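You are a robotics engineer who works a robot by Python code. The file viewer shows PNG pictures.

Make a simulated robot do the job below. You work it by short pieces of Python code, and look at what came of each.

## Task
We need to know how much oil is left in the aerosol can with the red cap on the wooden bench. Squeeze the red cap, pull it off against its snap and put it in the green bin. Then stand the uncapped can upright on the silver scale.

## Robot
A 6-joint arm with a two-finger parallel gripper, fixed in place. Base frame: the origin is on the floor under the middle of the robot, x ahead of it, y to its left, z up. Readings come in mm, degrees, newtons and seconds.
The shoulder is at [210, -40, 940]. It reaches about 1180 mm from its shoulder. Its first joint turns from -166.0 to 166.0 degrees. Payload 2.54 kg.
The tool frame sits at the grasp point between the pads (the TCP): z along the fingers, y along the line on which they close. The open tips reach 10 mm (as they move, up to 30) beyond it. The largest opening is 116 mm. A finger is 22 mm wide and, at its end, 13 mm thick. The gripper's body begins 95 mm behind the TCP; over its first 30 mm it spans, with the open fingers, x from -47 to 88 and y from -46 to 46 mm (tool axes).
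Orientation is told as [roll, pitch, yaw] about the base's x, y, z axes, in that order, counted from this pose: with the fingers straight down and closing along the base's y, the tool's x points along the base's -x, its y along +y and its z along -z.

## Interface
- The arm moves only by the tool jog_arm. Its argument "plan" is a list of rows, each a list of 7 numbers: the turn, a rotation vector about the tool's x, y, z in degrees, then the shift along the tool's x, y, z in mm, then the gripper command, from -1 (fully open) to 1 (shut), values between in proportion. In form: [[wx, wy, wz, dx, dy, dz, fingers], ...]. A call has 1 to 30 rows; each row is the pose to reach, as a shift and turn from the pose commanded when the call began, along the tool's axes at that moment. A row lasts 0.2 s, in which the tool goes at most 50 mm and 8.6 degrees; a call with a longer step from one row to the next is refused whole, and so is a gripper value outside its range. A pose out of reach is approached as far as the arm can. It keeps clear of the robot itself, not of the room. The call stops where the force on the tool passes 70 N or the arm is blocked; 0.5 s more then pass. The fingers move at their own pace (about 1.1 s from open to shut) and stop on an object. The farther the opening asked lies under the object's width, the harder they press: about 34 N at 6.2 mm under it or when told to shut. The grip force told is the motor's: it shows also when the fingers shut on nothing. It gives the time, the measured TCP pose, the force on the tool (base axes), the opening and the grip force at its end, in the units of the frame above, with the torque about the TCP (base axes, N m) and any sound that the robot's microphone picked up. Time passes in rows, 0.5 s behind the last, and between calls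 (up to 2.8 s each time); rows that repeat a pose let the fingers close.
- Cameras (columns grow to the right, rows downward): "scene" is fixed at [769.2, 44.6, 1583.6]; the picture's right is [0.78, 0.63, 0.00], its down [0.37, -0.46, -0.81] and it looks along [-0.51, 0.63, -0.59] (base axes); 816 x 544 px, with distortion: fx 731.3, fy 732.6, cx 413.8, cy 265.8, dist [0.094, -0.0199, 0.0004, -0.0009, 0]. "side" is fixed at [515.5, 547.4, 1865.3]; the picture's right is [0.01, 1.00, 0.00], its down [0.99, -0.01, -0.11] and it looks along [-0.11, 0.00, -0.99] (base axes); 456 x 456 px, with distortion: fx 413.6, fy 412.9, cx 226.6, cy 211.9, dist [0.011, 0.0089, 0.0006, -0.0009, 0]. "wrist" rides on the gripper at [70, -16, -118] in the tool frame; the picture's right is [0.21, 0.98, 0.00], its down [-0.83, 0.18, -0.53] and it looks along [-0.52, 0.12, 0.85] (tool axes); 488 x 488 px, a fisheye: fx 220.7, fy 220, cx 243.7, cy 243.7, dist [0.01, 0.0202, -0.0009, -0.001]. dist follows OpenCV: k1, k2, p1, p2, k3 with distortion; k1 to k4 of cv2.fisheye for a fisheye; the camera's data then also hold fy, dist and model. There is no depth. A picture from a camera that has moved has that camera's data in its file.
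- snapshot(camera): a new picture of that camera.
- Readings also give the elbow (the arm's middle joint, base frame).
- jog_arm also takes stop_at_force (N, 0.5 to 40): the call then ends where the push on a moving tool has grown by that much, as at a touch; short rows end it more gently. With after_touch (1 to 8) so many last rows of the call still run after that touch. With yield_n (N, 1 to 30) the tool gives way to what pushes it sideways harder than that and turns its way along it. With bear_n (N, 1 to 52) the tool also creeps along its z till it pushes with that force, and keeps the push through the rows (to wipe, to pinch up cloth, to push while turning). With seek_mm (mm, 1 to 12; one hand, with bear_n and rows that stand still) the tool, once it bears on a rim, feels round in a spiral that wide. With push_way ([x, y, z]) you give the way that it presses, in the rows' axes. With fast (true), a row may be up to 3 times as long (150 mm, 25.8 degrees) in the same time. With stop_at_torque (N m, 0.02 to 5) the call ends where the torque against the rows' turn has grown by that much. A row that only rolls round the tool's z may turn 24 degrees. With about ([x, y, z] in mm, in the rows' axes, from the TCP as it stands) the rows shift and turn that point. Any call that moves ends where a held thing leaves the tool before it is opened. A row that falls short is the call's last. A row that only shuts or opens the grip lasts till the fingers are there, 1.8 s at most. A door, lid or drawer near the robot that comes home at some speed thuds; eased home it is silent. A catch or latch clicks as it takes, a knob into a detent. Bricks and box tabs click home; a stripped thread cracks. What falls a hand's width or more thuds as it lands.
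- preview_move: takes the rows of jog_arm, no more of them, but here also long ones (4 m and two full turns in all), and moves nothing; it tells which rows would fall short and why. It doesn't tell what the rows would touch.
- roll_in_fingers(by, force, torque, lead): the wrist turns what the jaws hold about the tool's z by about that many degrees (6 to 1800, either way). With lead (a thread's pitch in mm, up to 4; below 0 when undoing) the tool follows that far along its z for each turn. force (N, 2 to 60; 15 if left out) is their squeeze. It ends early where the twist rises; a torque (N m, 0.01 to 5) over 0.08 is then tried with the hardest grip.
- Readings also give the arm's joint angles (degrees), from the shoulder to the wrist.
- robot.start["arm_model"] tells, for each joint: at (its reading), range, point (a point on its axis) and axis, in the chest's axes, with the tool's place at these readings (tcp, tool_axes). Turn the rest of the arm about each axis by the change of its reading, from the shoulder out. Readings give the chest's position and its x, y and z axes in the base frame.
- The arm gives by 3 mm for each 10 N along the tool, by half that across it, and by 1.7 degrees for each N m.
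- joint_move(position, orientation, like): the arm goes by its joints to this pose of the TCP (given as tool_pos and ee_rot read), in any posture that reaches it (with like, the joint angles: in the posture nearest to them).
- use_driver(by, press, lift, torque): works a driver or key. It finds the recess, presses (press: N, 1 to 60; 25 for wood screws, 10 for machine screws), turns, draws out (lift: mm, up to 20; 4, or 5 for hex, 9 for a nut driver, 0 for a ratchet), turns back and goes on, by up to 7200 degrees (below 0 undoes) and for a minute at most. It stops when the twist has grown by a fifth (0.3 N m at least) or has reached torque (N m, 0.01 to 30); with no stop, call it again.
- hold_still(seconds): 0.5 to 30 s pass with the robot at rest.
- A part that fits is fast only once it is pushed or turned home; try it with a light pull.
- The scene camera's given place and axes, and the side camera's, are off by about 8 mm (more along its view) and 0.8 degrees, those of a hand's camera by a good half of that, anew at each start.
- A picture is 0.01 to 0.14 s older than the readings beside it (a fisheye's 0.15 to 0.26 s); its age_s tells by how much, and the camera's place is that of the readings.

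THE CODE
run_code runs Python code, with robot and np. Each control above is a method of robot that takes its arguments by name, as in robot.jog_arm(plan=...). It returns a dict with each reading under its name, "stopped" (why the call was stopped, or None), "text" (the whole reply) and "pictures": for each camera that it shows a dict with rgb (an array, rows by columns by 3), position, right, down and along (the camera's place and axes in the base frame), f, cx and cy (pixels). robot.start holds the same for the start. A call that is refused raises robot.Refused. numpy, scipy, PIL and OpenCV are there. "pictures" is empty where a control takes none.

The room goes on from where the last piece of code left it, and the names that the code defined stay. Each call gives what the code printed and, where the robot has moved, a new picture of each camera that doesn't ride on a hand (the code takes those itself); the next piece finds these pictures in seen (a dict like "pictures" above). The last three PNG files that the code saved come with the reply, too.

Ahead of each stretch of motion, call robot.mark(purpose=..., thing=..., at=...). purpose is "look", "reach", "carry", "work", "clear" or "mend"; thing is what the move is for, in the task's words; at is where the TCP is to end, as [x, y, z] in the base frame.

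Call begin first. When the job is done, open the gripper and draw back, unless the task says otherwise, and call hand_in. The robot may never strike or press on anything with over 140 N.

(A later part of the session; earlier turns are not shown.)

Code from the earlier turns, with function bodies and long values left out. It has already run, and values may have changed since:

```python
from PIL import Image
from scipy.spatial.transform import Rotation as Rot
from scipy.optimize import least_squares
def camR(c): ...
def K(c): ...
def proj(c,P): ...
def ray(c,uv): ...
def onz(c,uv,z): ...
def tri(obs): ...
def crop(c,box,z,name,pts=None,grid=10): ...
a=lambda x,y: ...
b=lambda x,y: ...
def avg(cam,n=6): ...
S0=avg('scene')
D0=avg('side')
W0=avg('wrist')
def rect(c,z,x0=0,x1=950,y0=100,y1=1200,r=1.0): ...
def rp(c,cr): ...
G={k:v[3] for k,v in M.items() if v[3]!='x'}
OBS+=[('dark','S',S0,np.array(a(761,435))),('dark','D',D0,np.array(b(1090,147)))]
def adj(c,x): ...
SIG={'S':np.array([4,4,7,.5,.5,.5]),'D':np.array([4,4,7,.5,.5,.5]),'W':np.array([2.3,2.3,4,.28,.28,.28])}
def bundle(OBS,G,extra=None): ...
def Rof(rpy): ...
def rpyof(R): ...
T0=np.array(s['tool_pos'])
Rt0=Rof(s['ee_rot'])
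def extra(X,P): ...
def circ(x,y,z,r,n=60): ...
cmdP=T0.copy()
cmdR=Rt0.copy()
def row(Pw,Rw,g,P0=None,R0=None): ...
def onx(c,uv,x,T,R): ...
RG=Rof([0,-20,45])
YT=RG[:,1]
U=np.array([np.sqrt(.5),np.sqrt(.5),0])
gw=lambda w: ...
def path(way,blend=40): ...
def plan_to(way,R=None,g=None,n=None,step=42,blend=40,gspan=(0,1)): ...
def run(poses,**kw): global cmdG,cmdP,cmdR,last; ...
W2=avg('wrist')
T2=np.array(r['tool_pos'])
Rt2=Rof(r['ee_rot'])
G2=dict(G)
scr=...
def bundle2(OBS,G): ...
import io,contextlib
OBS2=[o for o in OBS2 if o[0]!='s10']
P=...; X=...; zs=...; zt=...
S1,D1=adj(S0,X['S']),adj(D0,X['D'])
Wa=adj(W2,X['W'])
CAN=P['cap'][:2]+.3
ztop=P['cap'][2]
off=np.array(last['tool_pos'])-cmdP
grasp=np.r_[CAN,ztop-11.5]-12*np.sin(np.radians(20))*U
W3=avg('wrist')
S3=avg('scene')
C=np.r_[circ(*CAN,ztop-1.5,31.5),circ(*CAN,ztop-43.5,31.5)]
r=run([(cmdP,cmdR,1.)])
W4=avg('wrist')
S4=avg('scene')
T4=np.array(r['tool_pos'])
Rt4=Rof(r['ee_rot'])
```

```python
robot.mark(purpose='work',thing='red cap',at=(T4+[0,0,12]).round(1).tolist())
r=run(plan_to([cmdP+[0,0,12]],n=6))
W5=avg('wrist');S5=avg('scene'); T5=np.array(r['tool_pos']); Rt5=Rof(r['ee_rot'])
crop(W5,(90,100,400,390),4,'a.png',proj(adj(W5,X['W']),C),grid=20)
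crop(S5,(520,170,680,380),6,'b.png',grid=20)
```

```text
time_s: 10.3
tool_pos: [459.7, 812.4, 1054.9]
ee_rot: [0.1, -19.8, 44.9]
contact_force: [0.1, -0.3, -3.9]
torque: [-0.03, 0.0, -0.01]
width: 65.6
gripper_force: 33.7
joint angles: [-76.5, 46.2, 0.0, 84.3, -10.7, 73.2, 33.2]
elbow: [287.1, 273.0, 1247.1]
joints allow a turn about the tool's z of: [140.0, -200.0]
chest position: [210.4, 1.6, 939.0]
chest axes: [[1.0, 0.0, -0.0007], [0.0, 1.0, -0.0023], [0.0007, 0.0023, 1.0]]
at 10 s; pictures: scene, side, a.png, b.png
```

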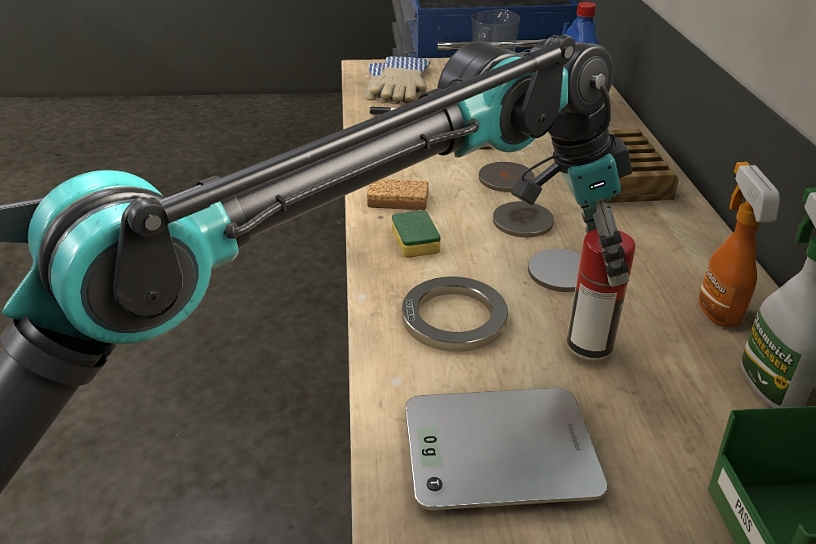

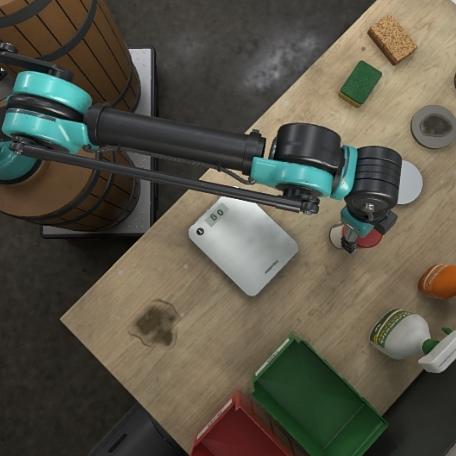

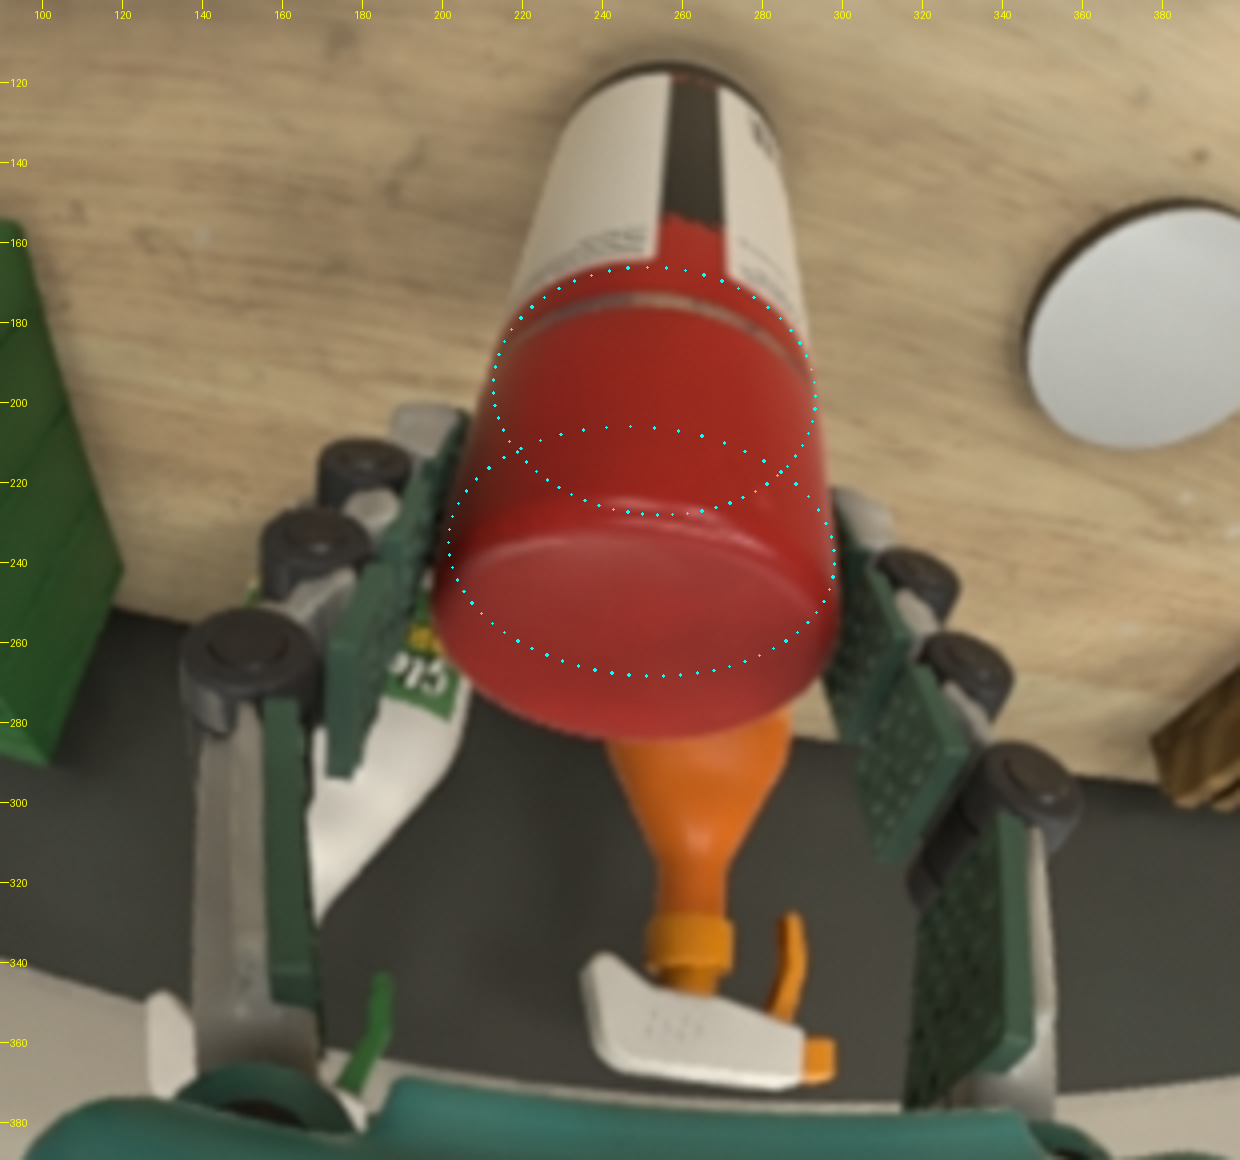

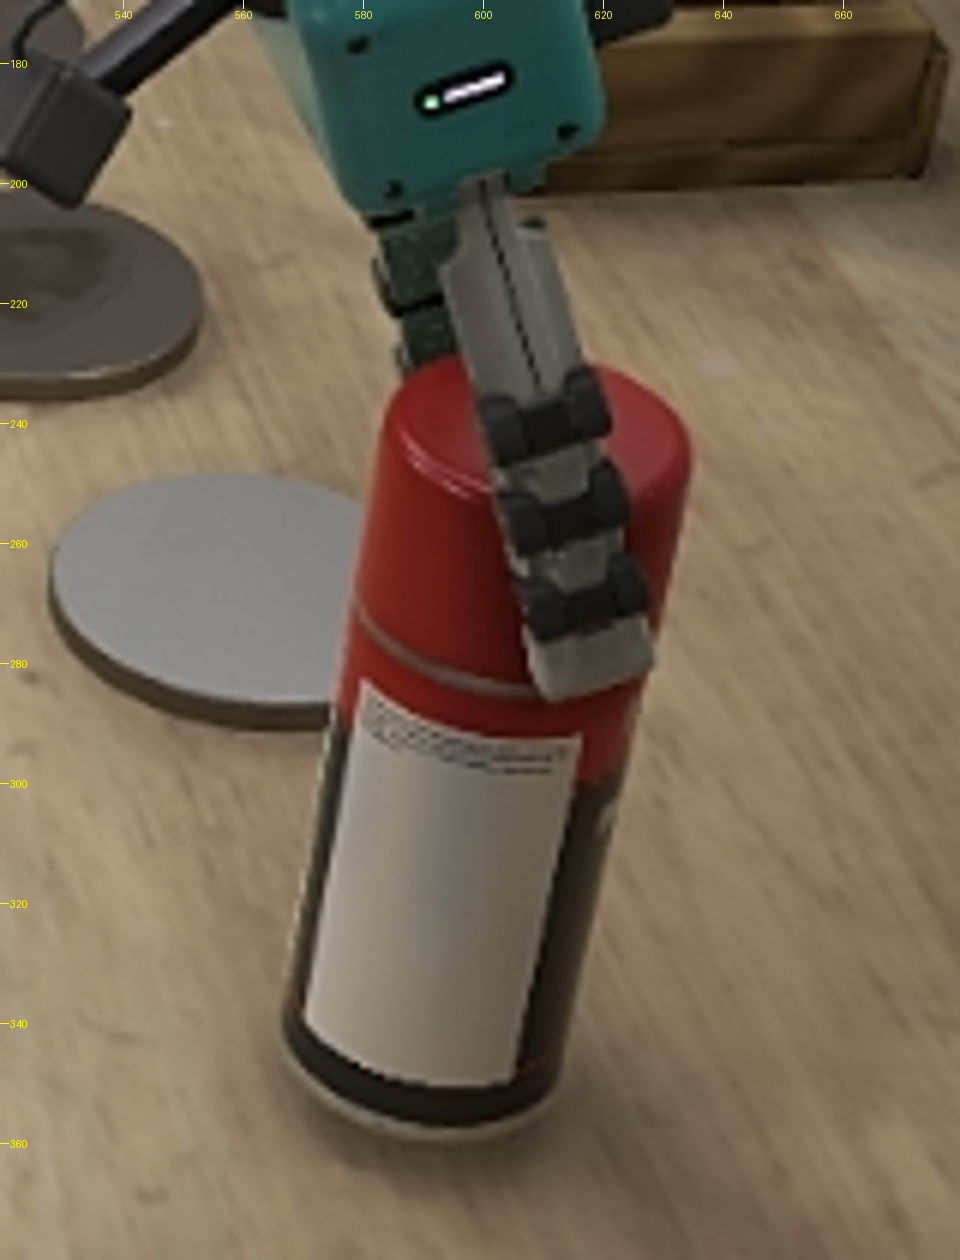

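```python
Wa5=adj(W5,X['W'])
i1=crop(W4,(180,145,320,260),7,None); i2=crop(W5,(180,145,320,260),7,None)
im=Image.new('RGB',(i1.width,i1.height*2)); im.paste(i1,(0,0)); im.paste(i2,(0,i1.height)); im.save('a.png')
tp=[T5+Rt5@np.array([x,y,z]) for x in (-11,11) for y in (-32.5,) for z in (0,10,20,30)]
crop(S5,(570,215,645,305),14,'b.png',proj(S1,tp))
crop(avg('side'),(315,200,395,265),12,'c.png')
for u in [(206.5,202.5),(297,221)]: 
    q=onx(Wa5,u,11,T5,Rt5); print(q, T4+Rt4@q)
for u in [(151.5,261),(169,233),(181,213.5),(347.5,294),(333,264.5),(320.5,242.5)]: print(onx(Wa5,u,13,T5,Rt5))
W1=adj(W0,X['W'])
for u in [(79.5,271.5),(108.5,240.5),(130,218),(398,323),(378,289),(361,264)]: print('W',u,onx(W1,u,13,T0,Rt0))
```

```text
[ 11.   -34.13  28.38] [ 482.29  787.45 1011.62]
[11.   33.32 29.29] [ 434.92  835.48 1010.66]
[ 13.   -45.98 -47.54]
[ 13.   -45.44 -23.7 ]
[ 13.   -45.37  -0.01]
[ 13.    43.37 -47.45]
[ 13.    43.34 -24.07]
[13.   42.48 -1.13]
W (79.5, 271.5) [ 13.   -70.71 -64.39]
W (108.5, 240.5) [ 13.   -69.84 -41.08]
W (130, 218) [ 13.   -69.71 -17.34]
W (398, 323) [ 13.    67.87 -66.24]
W (378, 289) [ 13.    67.91 -42.16]
W (361, 264) [ 13.    66.98 -19.69]
at 10 s; pictures: a.png, b.png, c.png
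```

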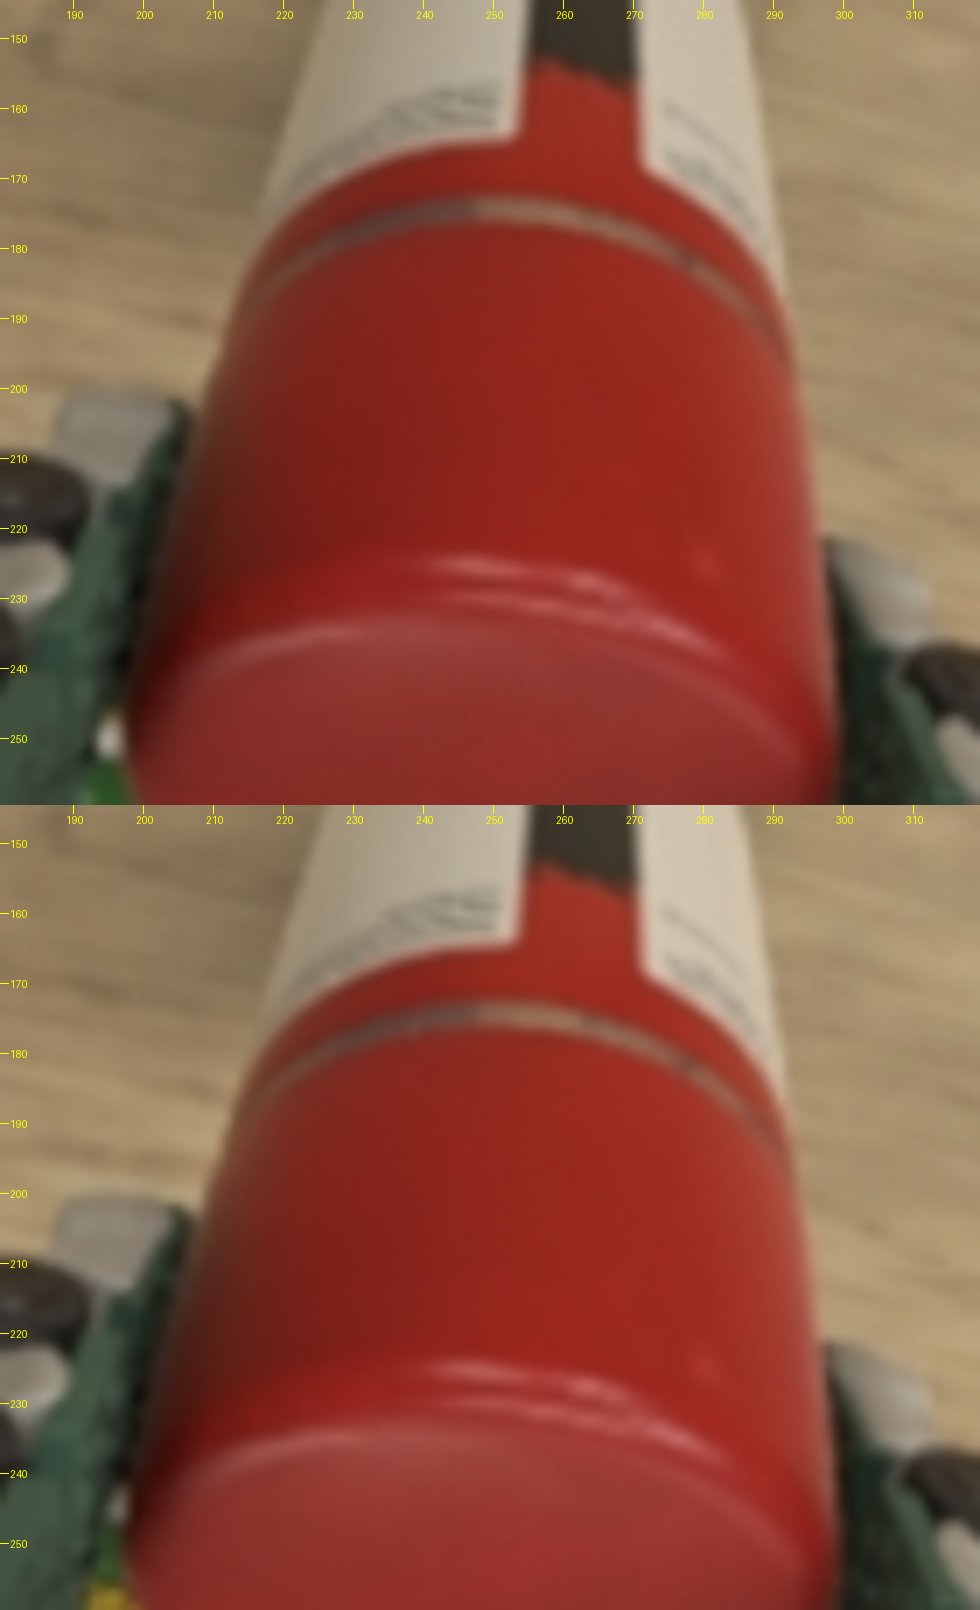

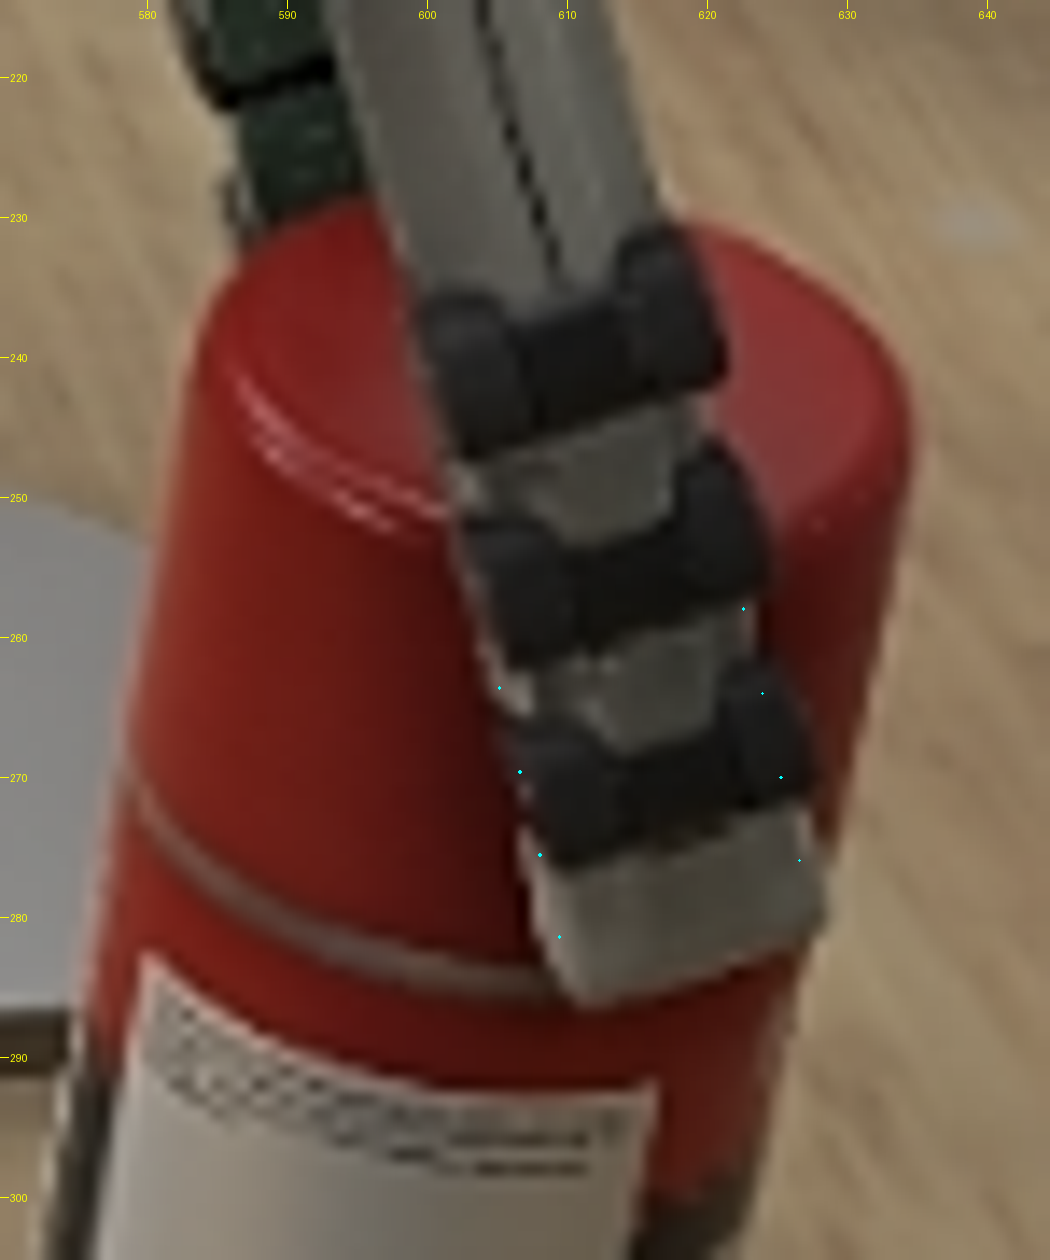

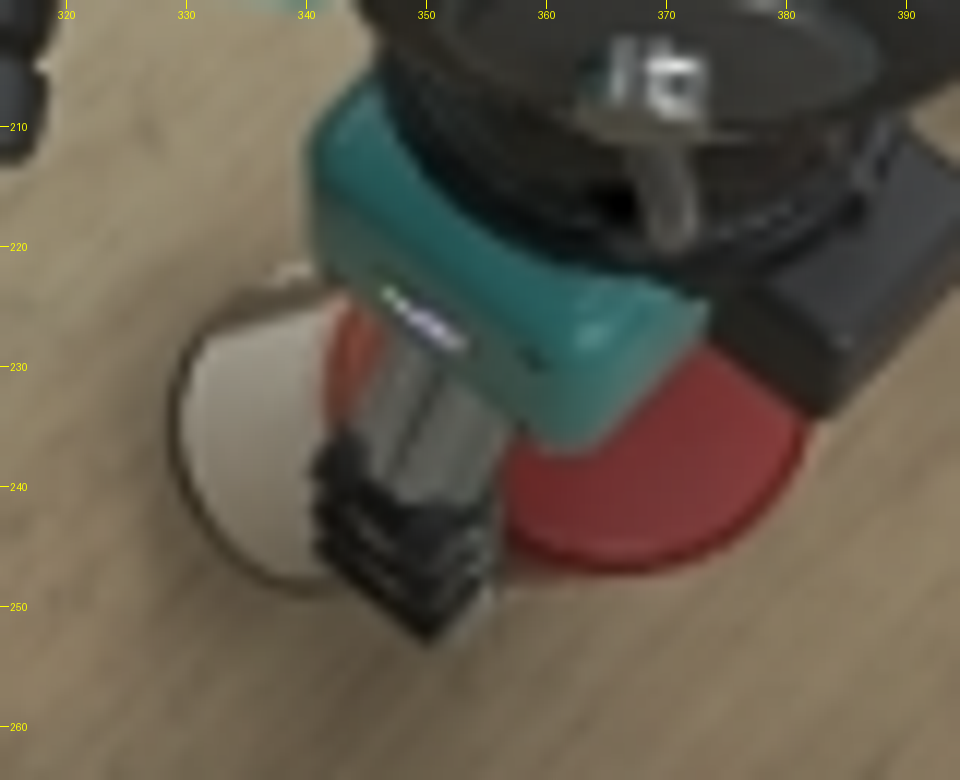

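```python
robot.mark(purpose='mend',thing='red cap',at=(T4+[0,0,8]).round(1).tolist())
r=run(plan_to([cmdP+[0,0,-12]],n=5))
if r['contact_force'][2]>-1.5:
    p0=cmdP.copy(); p1=p0+[0,0,8]-1.5*U
    poses=[(p0,RG,gw(76))]*4+[(p0+(p1-p0)*t,RG,gw(76)) for t in (.3,.75,1)]
    r=run(poses)
    S6=avg('scene'); crop(S6,(520,170,680,380),6,'b.png',grid=20)
```

```text
time_s: 11.7
tool_pos: [459.5, 810.2, 1041.5]
ee_rot: [0.1, -19.8, 44.9]
contact_force: [0.3, 0.6, -2.4]
torque: [0.03, -0.02, 0.0]
width: 65.6
gripper_force: 34.0
joint angles: [-76.5, 45.8, 0.0, 86.4, -10.7, 73.2, 33.2]
elbow: [283.7, 272.4, 1247.8]
joints allow a turn about the tool's z of: [140.0, -200.0]
chest position: [210.4, 1.5, 939.0]
chest axes: [[1.0, 0.0, -0.0006], [0.0, 1.0, -0.0022], [0.0006, 0.0022, 1.0]]
at 12 s; pictures: scene, side
```

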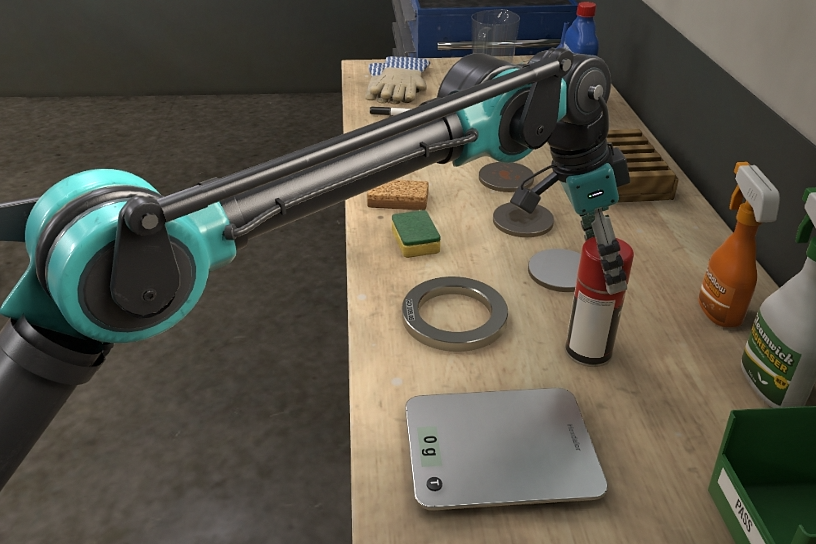

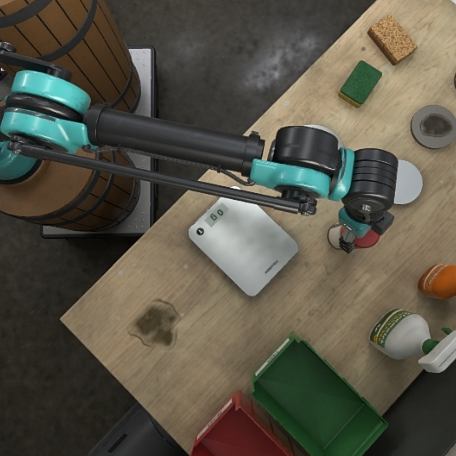

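```python
p0=cmdP.copy(); p1=p0+[0,0,8]-1.5*U
poses=[(p0,RG,gw(76))]*4+[(p0+(p1-p0)*t,RG,gw(76)) for t in (.3,.75,1)]+[(p1,RG,1.)]*4
r=run(poses)
W6=avg('wrist');S6=avg('scene'); T6=np.array(r['tool_pos']); Rt6=Rof(r['ee_rot'])
crop(W6,(90,100,400,390),4,'a.png',proj(adj(W6,X['W']),C),grid=20)
crop(S6,(520,170,680,380),6,'b.png',grid=20)
```

```text
time_s: 15.0
tool_pos: [457.5, 810.9, 1050.3]
ee_rot: [-0.2, -19.7, 44.9]
contact_force: [-0.2, -0.8, 0.8]
mean force: [0.45, -0.35, 0.11]
torque: [-0.03, -0.03, 0.02]
width: 65.6
gripper_force: 33.5
joint angles: [-76.7, 45.7, 0.0, 85.4, -10.9, 73.3, 33.4]
elbow: [283.7, 272.4, 1247.8]
joints allow a turn about the tool's z of: [140.0, -200.0]
chest position: [210.4, 1.4, 939.0]
chest axes: [[1.0, 0.0, -0.0006], [0.0, 1.0, -0.0021], [0.0006, 0.0021, 1.0]]
at 15 s; pictures: scene, side, a.png, b.png
```

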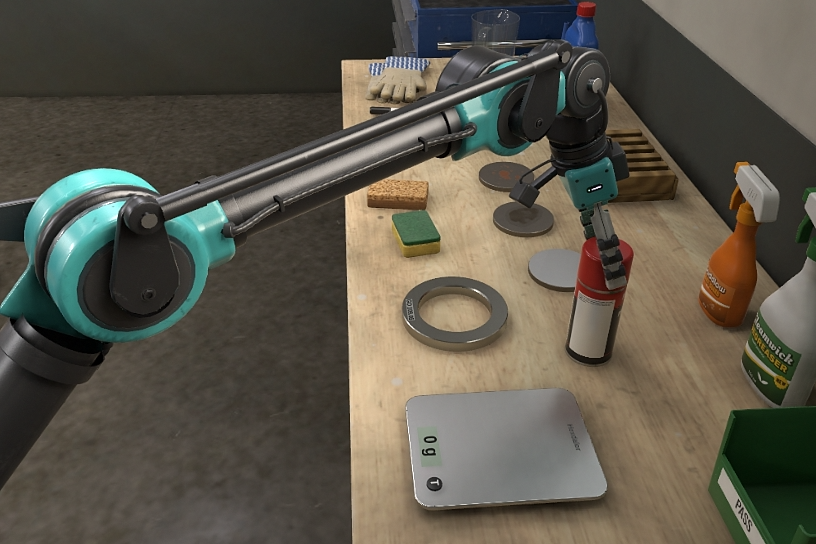

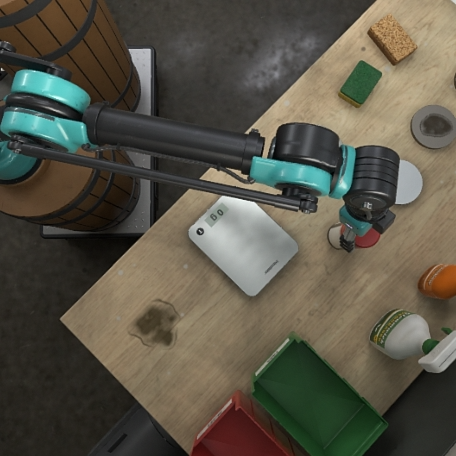

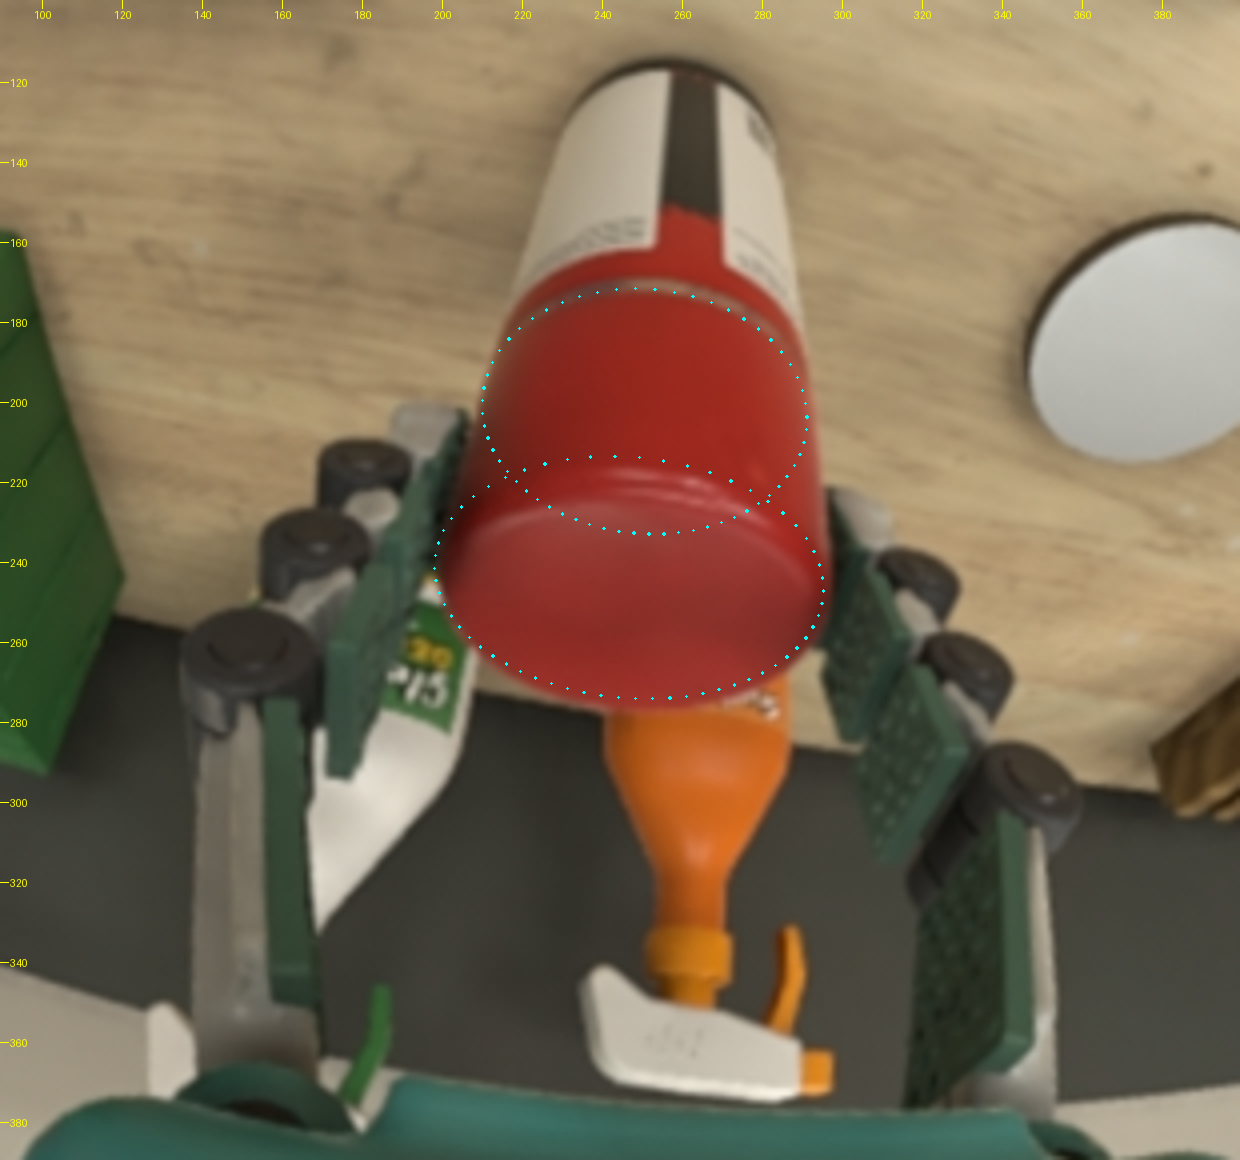

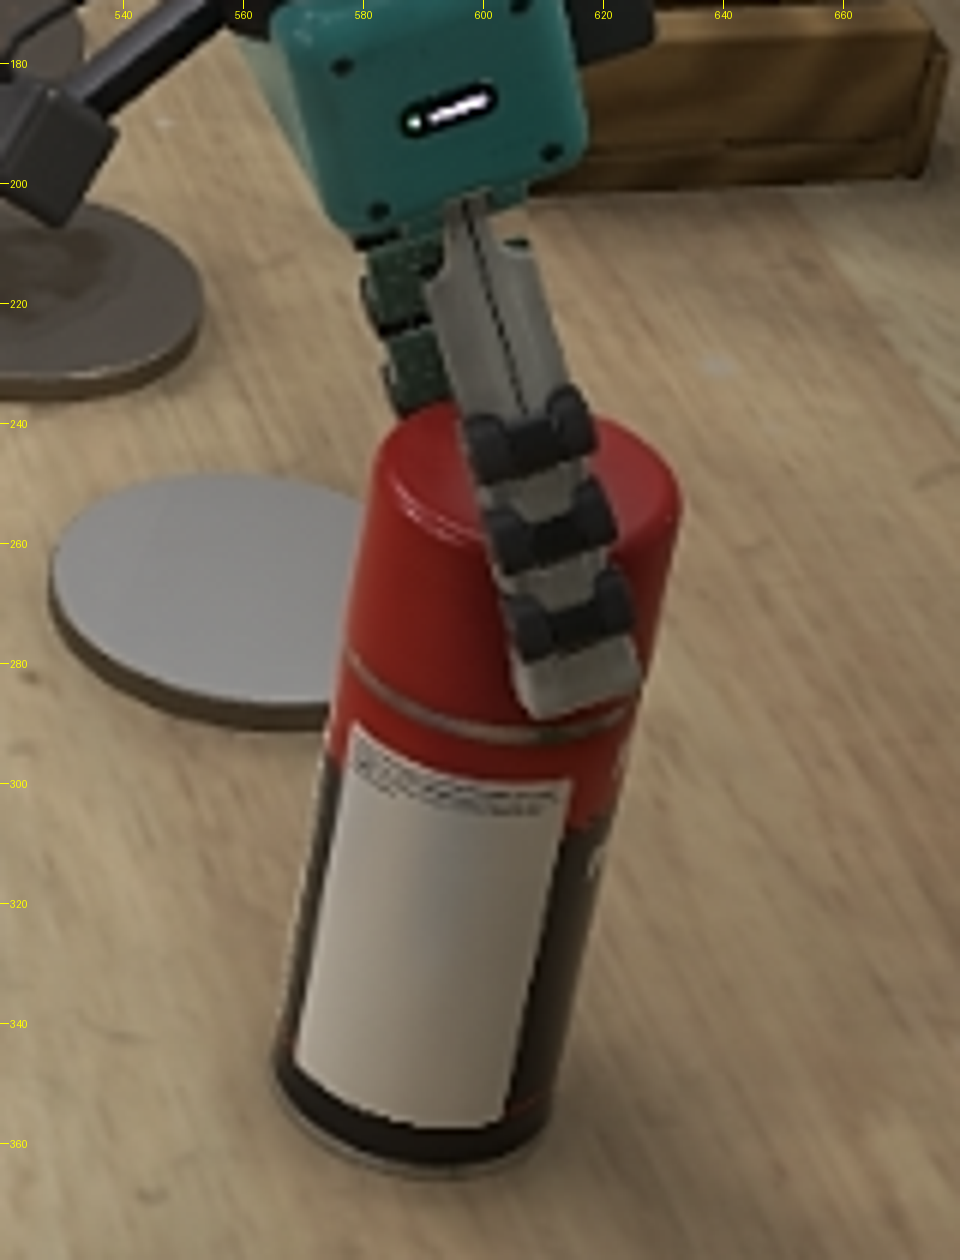

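```python
robot.mark(purpose='work',thing='red cap',at=(T6+[0,0,7]).round(1).tolist())
r=run(plan_to([cmdP+[0,0,7]],n=4))
def look():
    global Wn,Sn,Tn,Rn
    Wn=avg('wrist');Sn=avg('scene'); Tn=np.array(last['tool_pos']); Rn=Rof(last['ee_rot'])
    crop(Wn,(90,100,400,390),3,'a.png',grid=20)
    crop(Sn,(520,170,680,380),5,'b.png',grid=20)
look()
```

```text
time_s: 16.2
tool_pos: [458.1, 810.4, 1058.5]
ee_rot: [-0.1, -19.7, 44.9]
contact_force: [0.2, -0.5, -2.7]
torque: [-0.03, 0.0, 0.0]
width: 65.6
gripper_force: 33.2
joint angles: [-76.6, 45.8, 0.0, 84.1, -10.8, 73.2, 33.3]
elbow: [281.9, 270.9, 1249.3]
joints allow a turn about the tool's z of: [140.0, -200.0]
chest position: [210.4, 1.5, 939.0]
chest axes: [[1.0, 0.0, -0.0007], [0.0, 1.0, -0.0022], [0.0007, 0.0022, 1.0]]
at 16 s; pictures: scene, side, a.png, b.png
```

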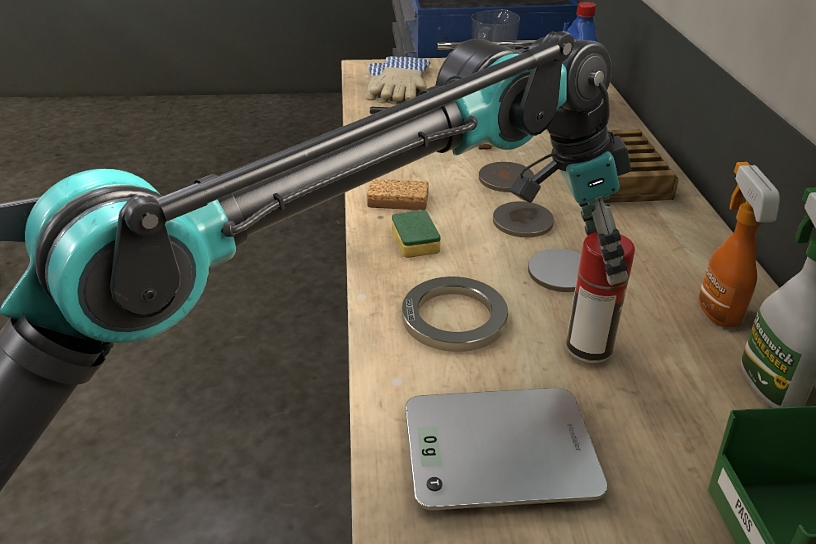

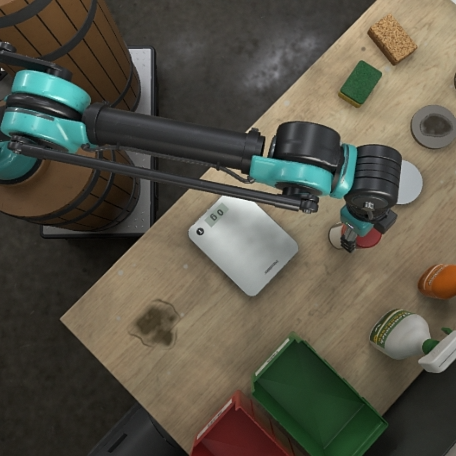

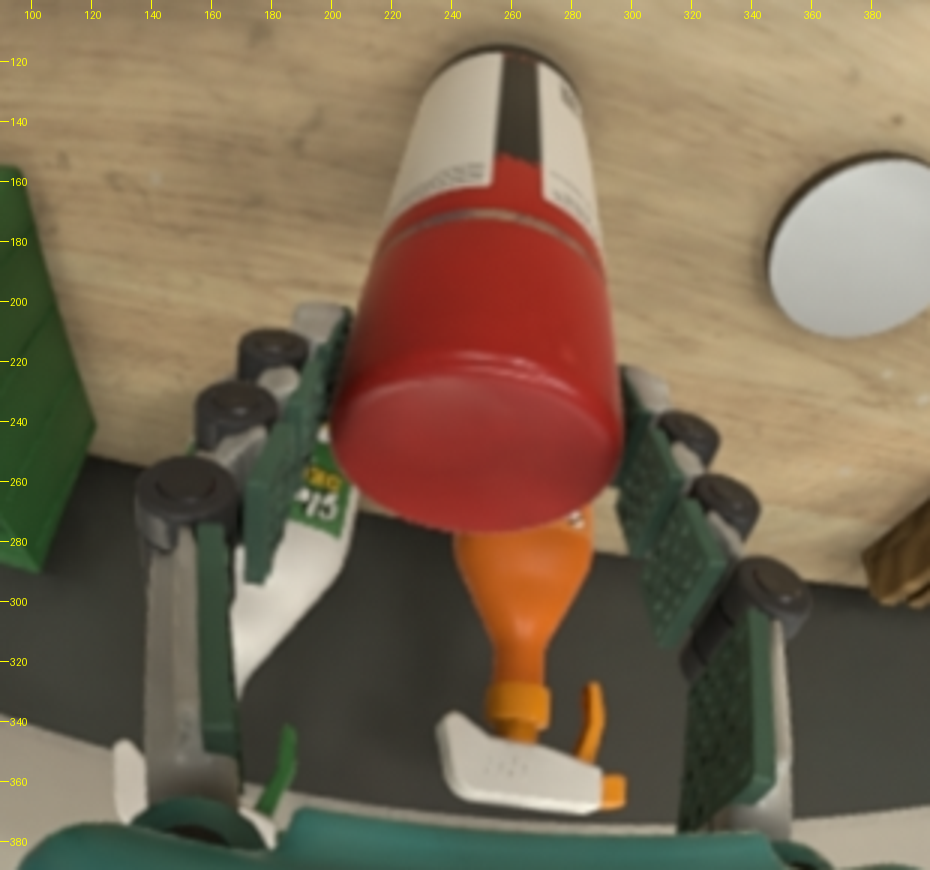

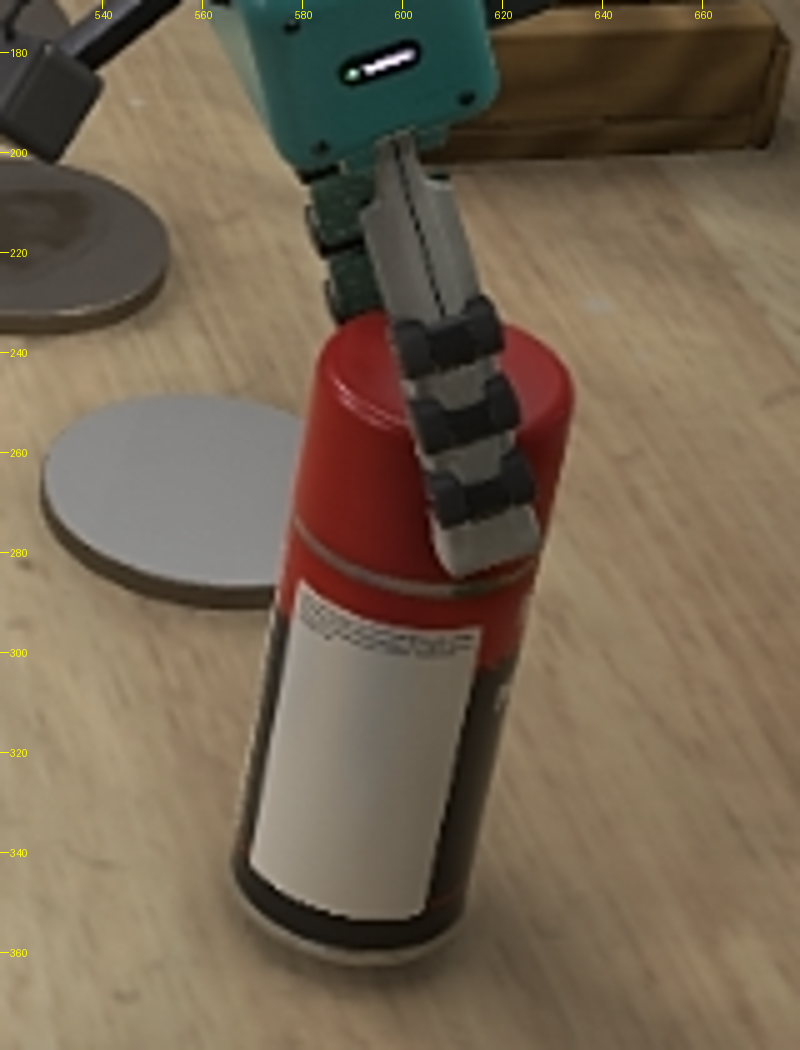

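```python
last=robot.hold_still(seconds=2); print(last['text']); look()
```

```text
time_s: 18.2
tool_pos: [458.1, 810.5, 1058.4]
ee_rot: [-0.1, -19.7, 44.9]
contact_force: [0.7, 0.1, -3.9]
mean force: [0.02, 0.07, -3.01]
torque: [-0.02, 0.04, 0.01]
width: 65.6
gripper_force: 33.5
joint angles: [-76.6, 45.8, 0.0, 84.1, -10.8, 73.2, 33.3]
elbow: [281.9, 270.9, 1249.3]
chest position: [210.4, 1.6, 939.0]
chest axes: [[1.0, 0.0, -0.0007], [0.0, 1.0, -0.0023], [0.0007, 0.0023, 1.0]]
at 18 s; pictures: scene, side, a.png, b.png
```

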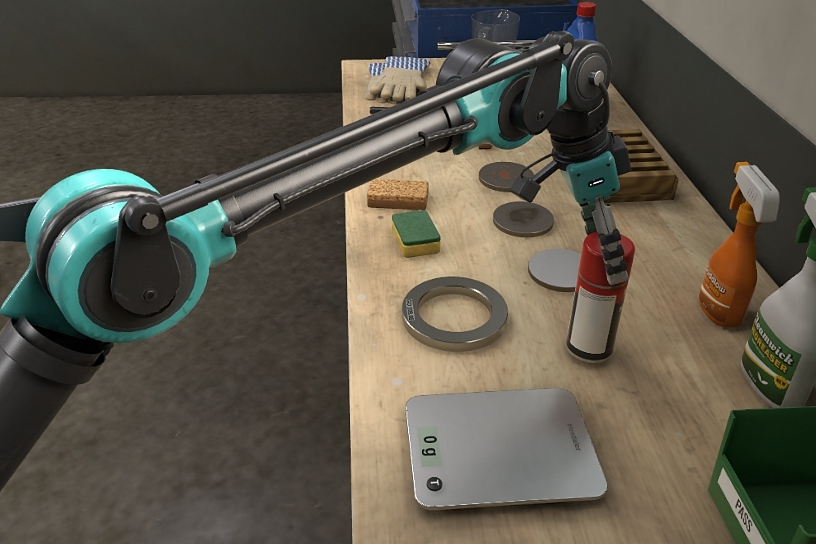

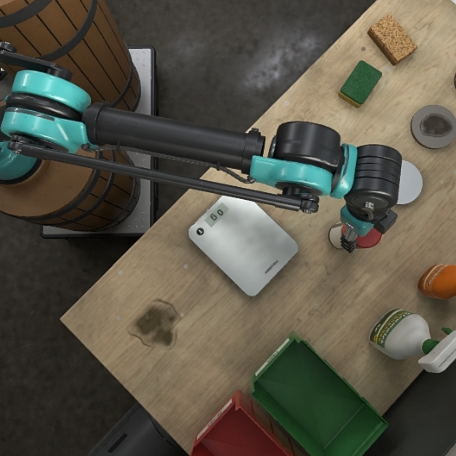

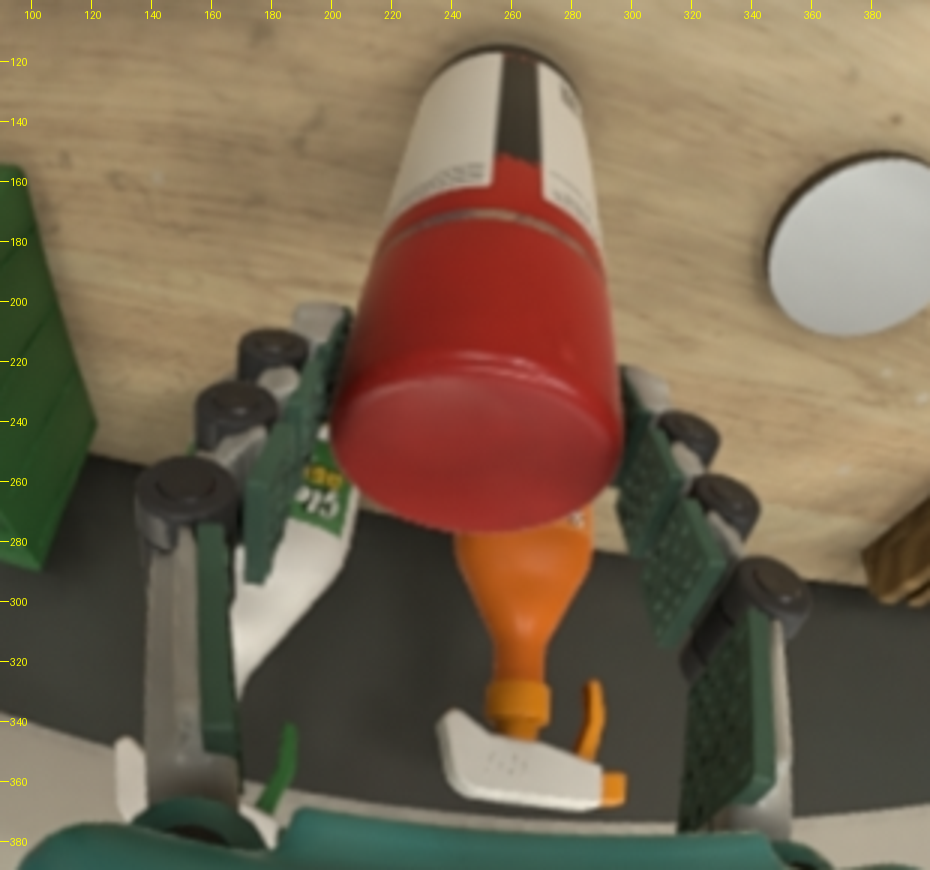

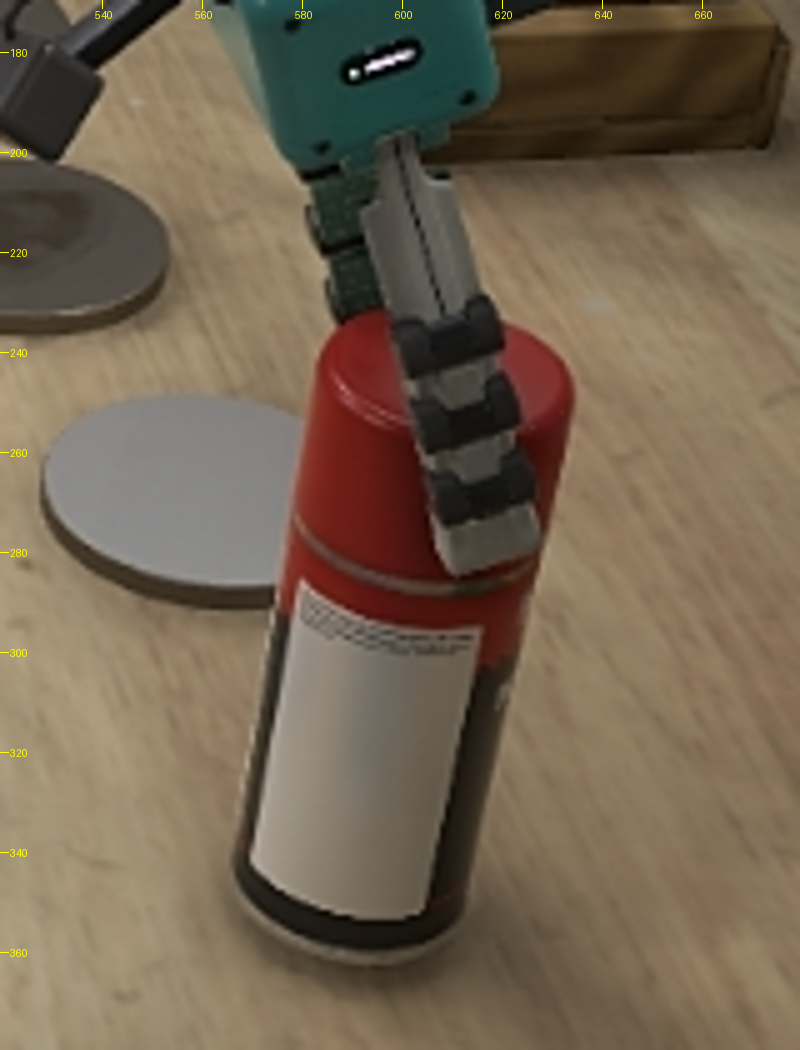

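```python
robot.mark(purpose='work',thing='red cap',at=T6.round(1).tolist())
pb=cmdP+[0,0,-7.5]
poses=plan_to([pb],n=4)
piv=np.r_[CAN,1008]-off-20*YT
def rocked(deg,p=None):
    Q=Rot.from_rotvec(np.radians(deg)*U).as_matrix(); return piv+Q@(pb-piv),Q@RG
print('base swings',Rot.from_rotvec(np.radians(4)*U).apply([0,0,-131])@YT)
for d in (.5,1.4,2.4,3.3,4): poses.append((*rocked(d),1.))
r=run(poses); look()
```

```text
base swings 9.138098060480417
time_s: 20.5
tool_pos: [460.2, 808.4, 1050.8]
ee_rot: [4.2, -20.0, 43.3]
contact_force: [0.5, 0.9, -2.0]
torque: [-0.04, -0.13, 0.0]
width: 65.6
gripper_force: 33.8
joint angles: [-75.5, 43.7, 0.0, 86.9, -7.3, 70.8, 32.7]
elbow: [286.2, 257.2, 1263.5]
joints allow a turn about the tool's z of: [140.0, -200.0]
chest position: [210.4, 1.4, 939.0]
chest axes: [[1.0, 0.0, -0.0006], [0.0, 1.0, -0.0021], [0.0006, 0.0021, 1.0]]
at 20 s; pictures: scene, side, a.png, b.png
```

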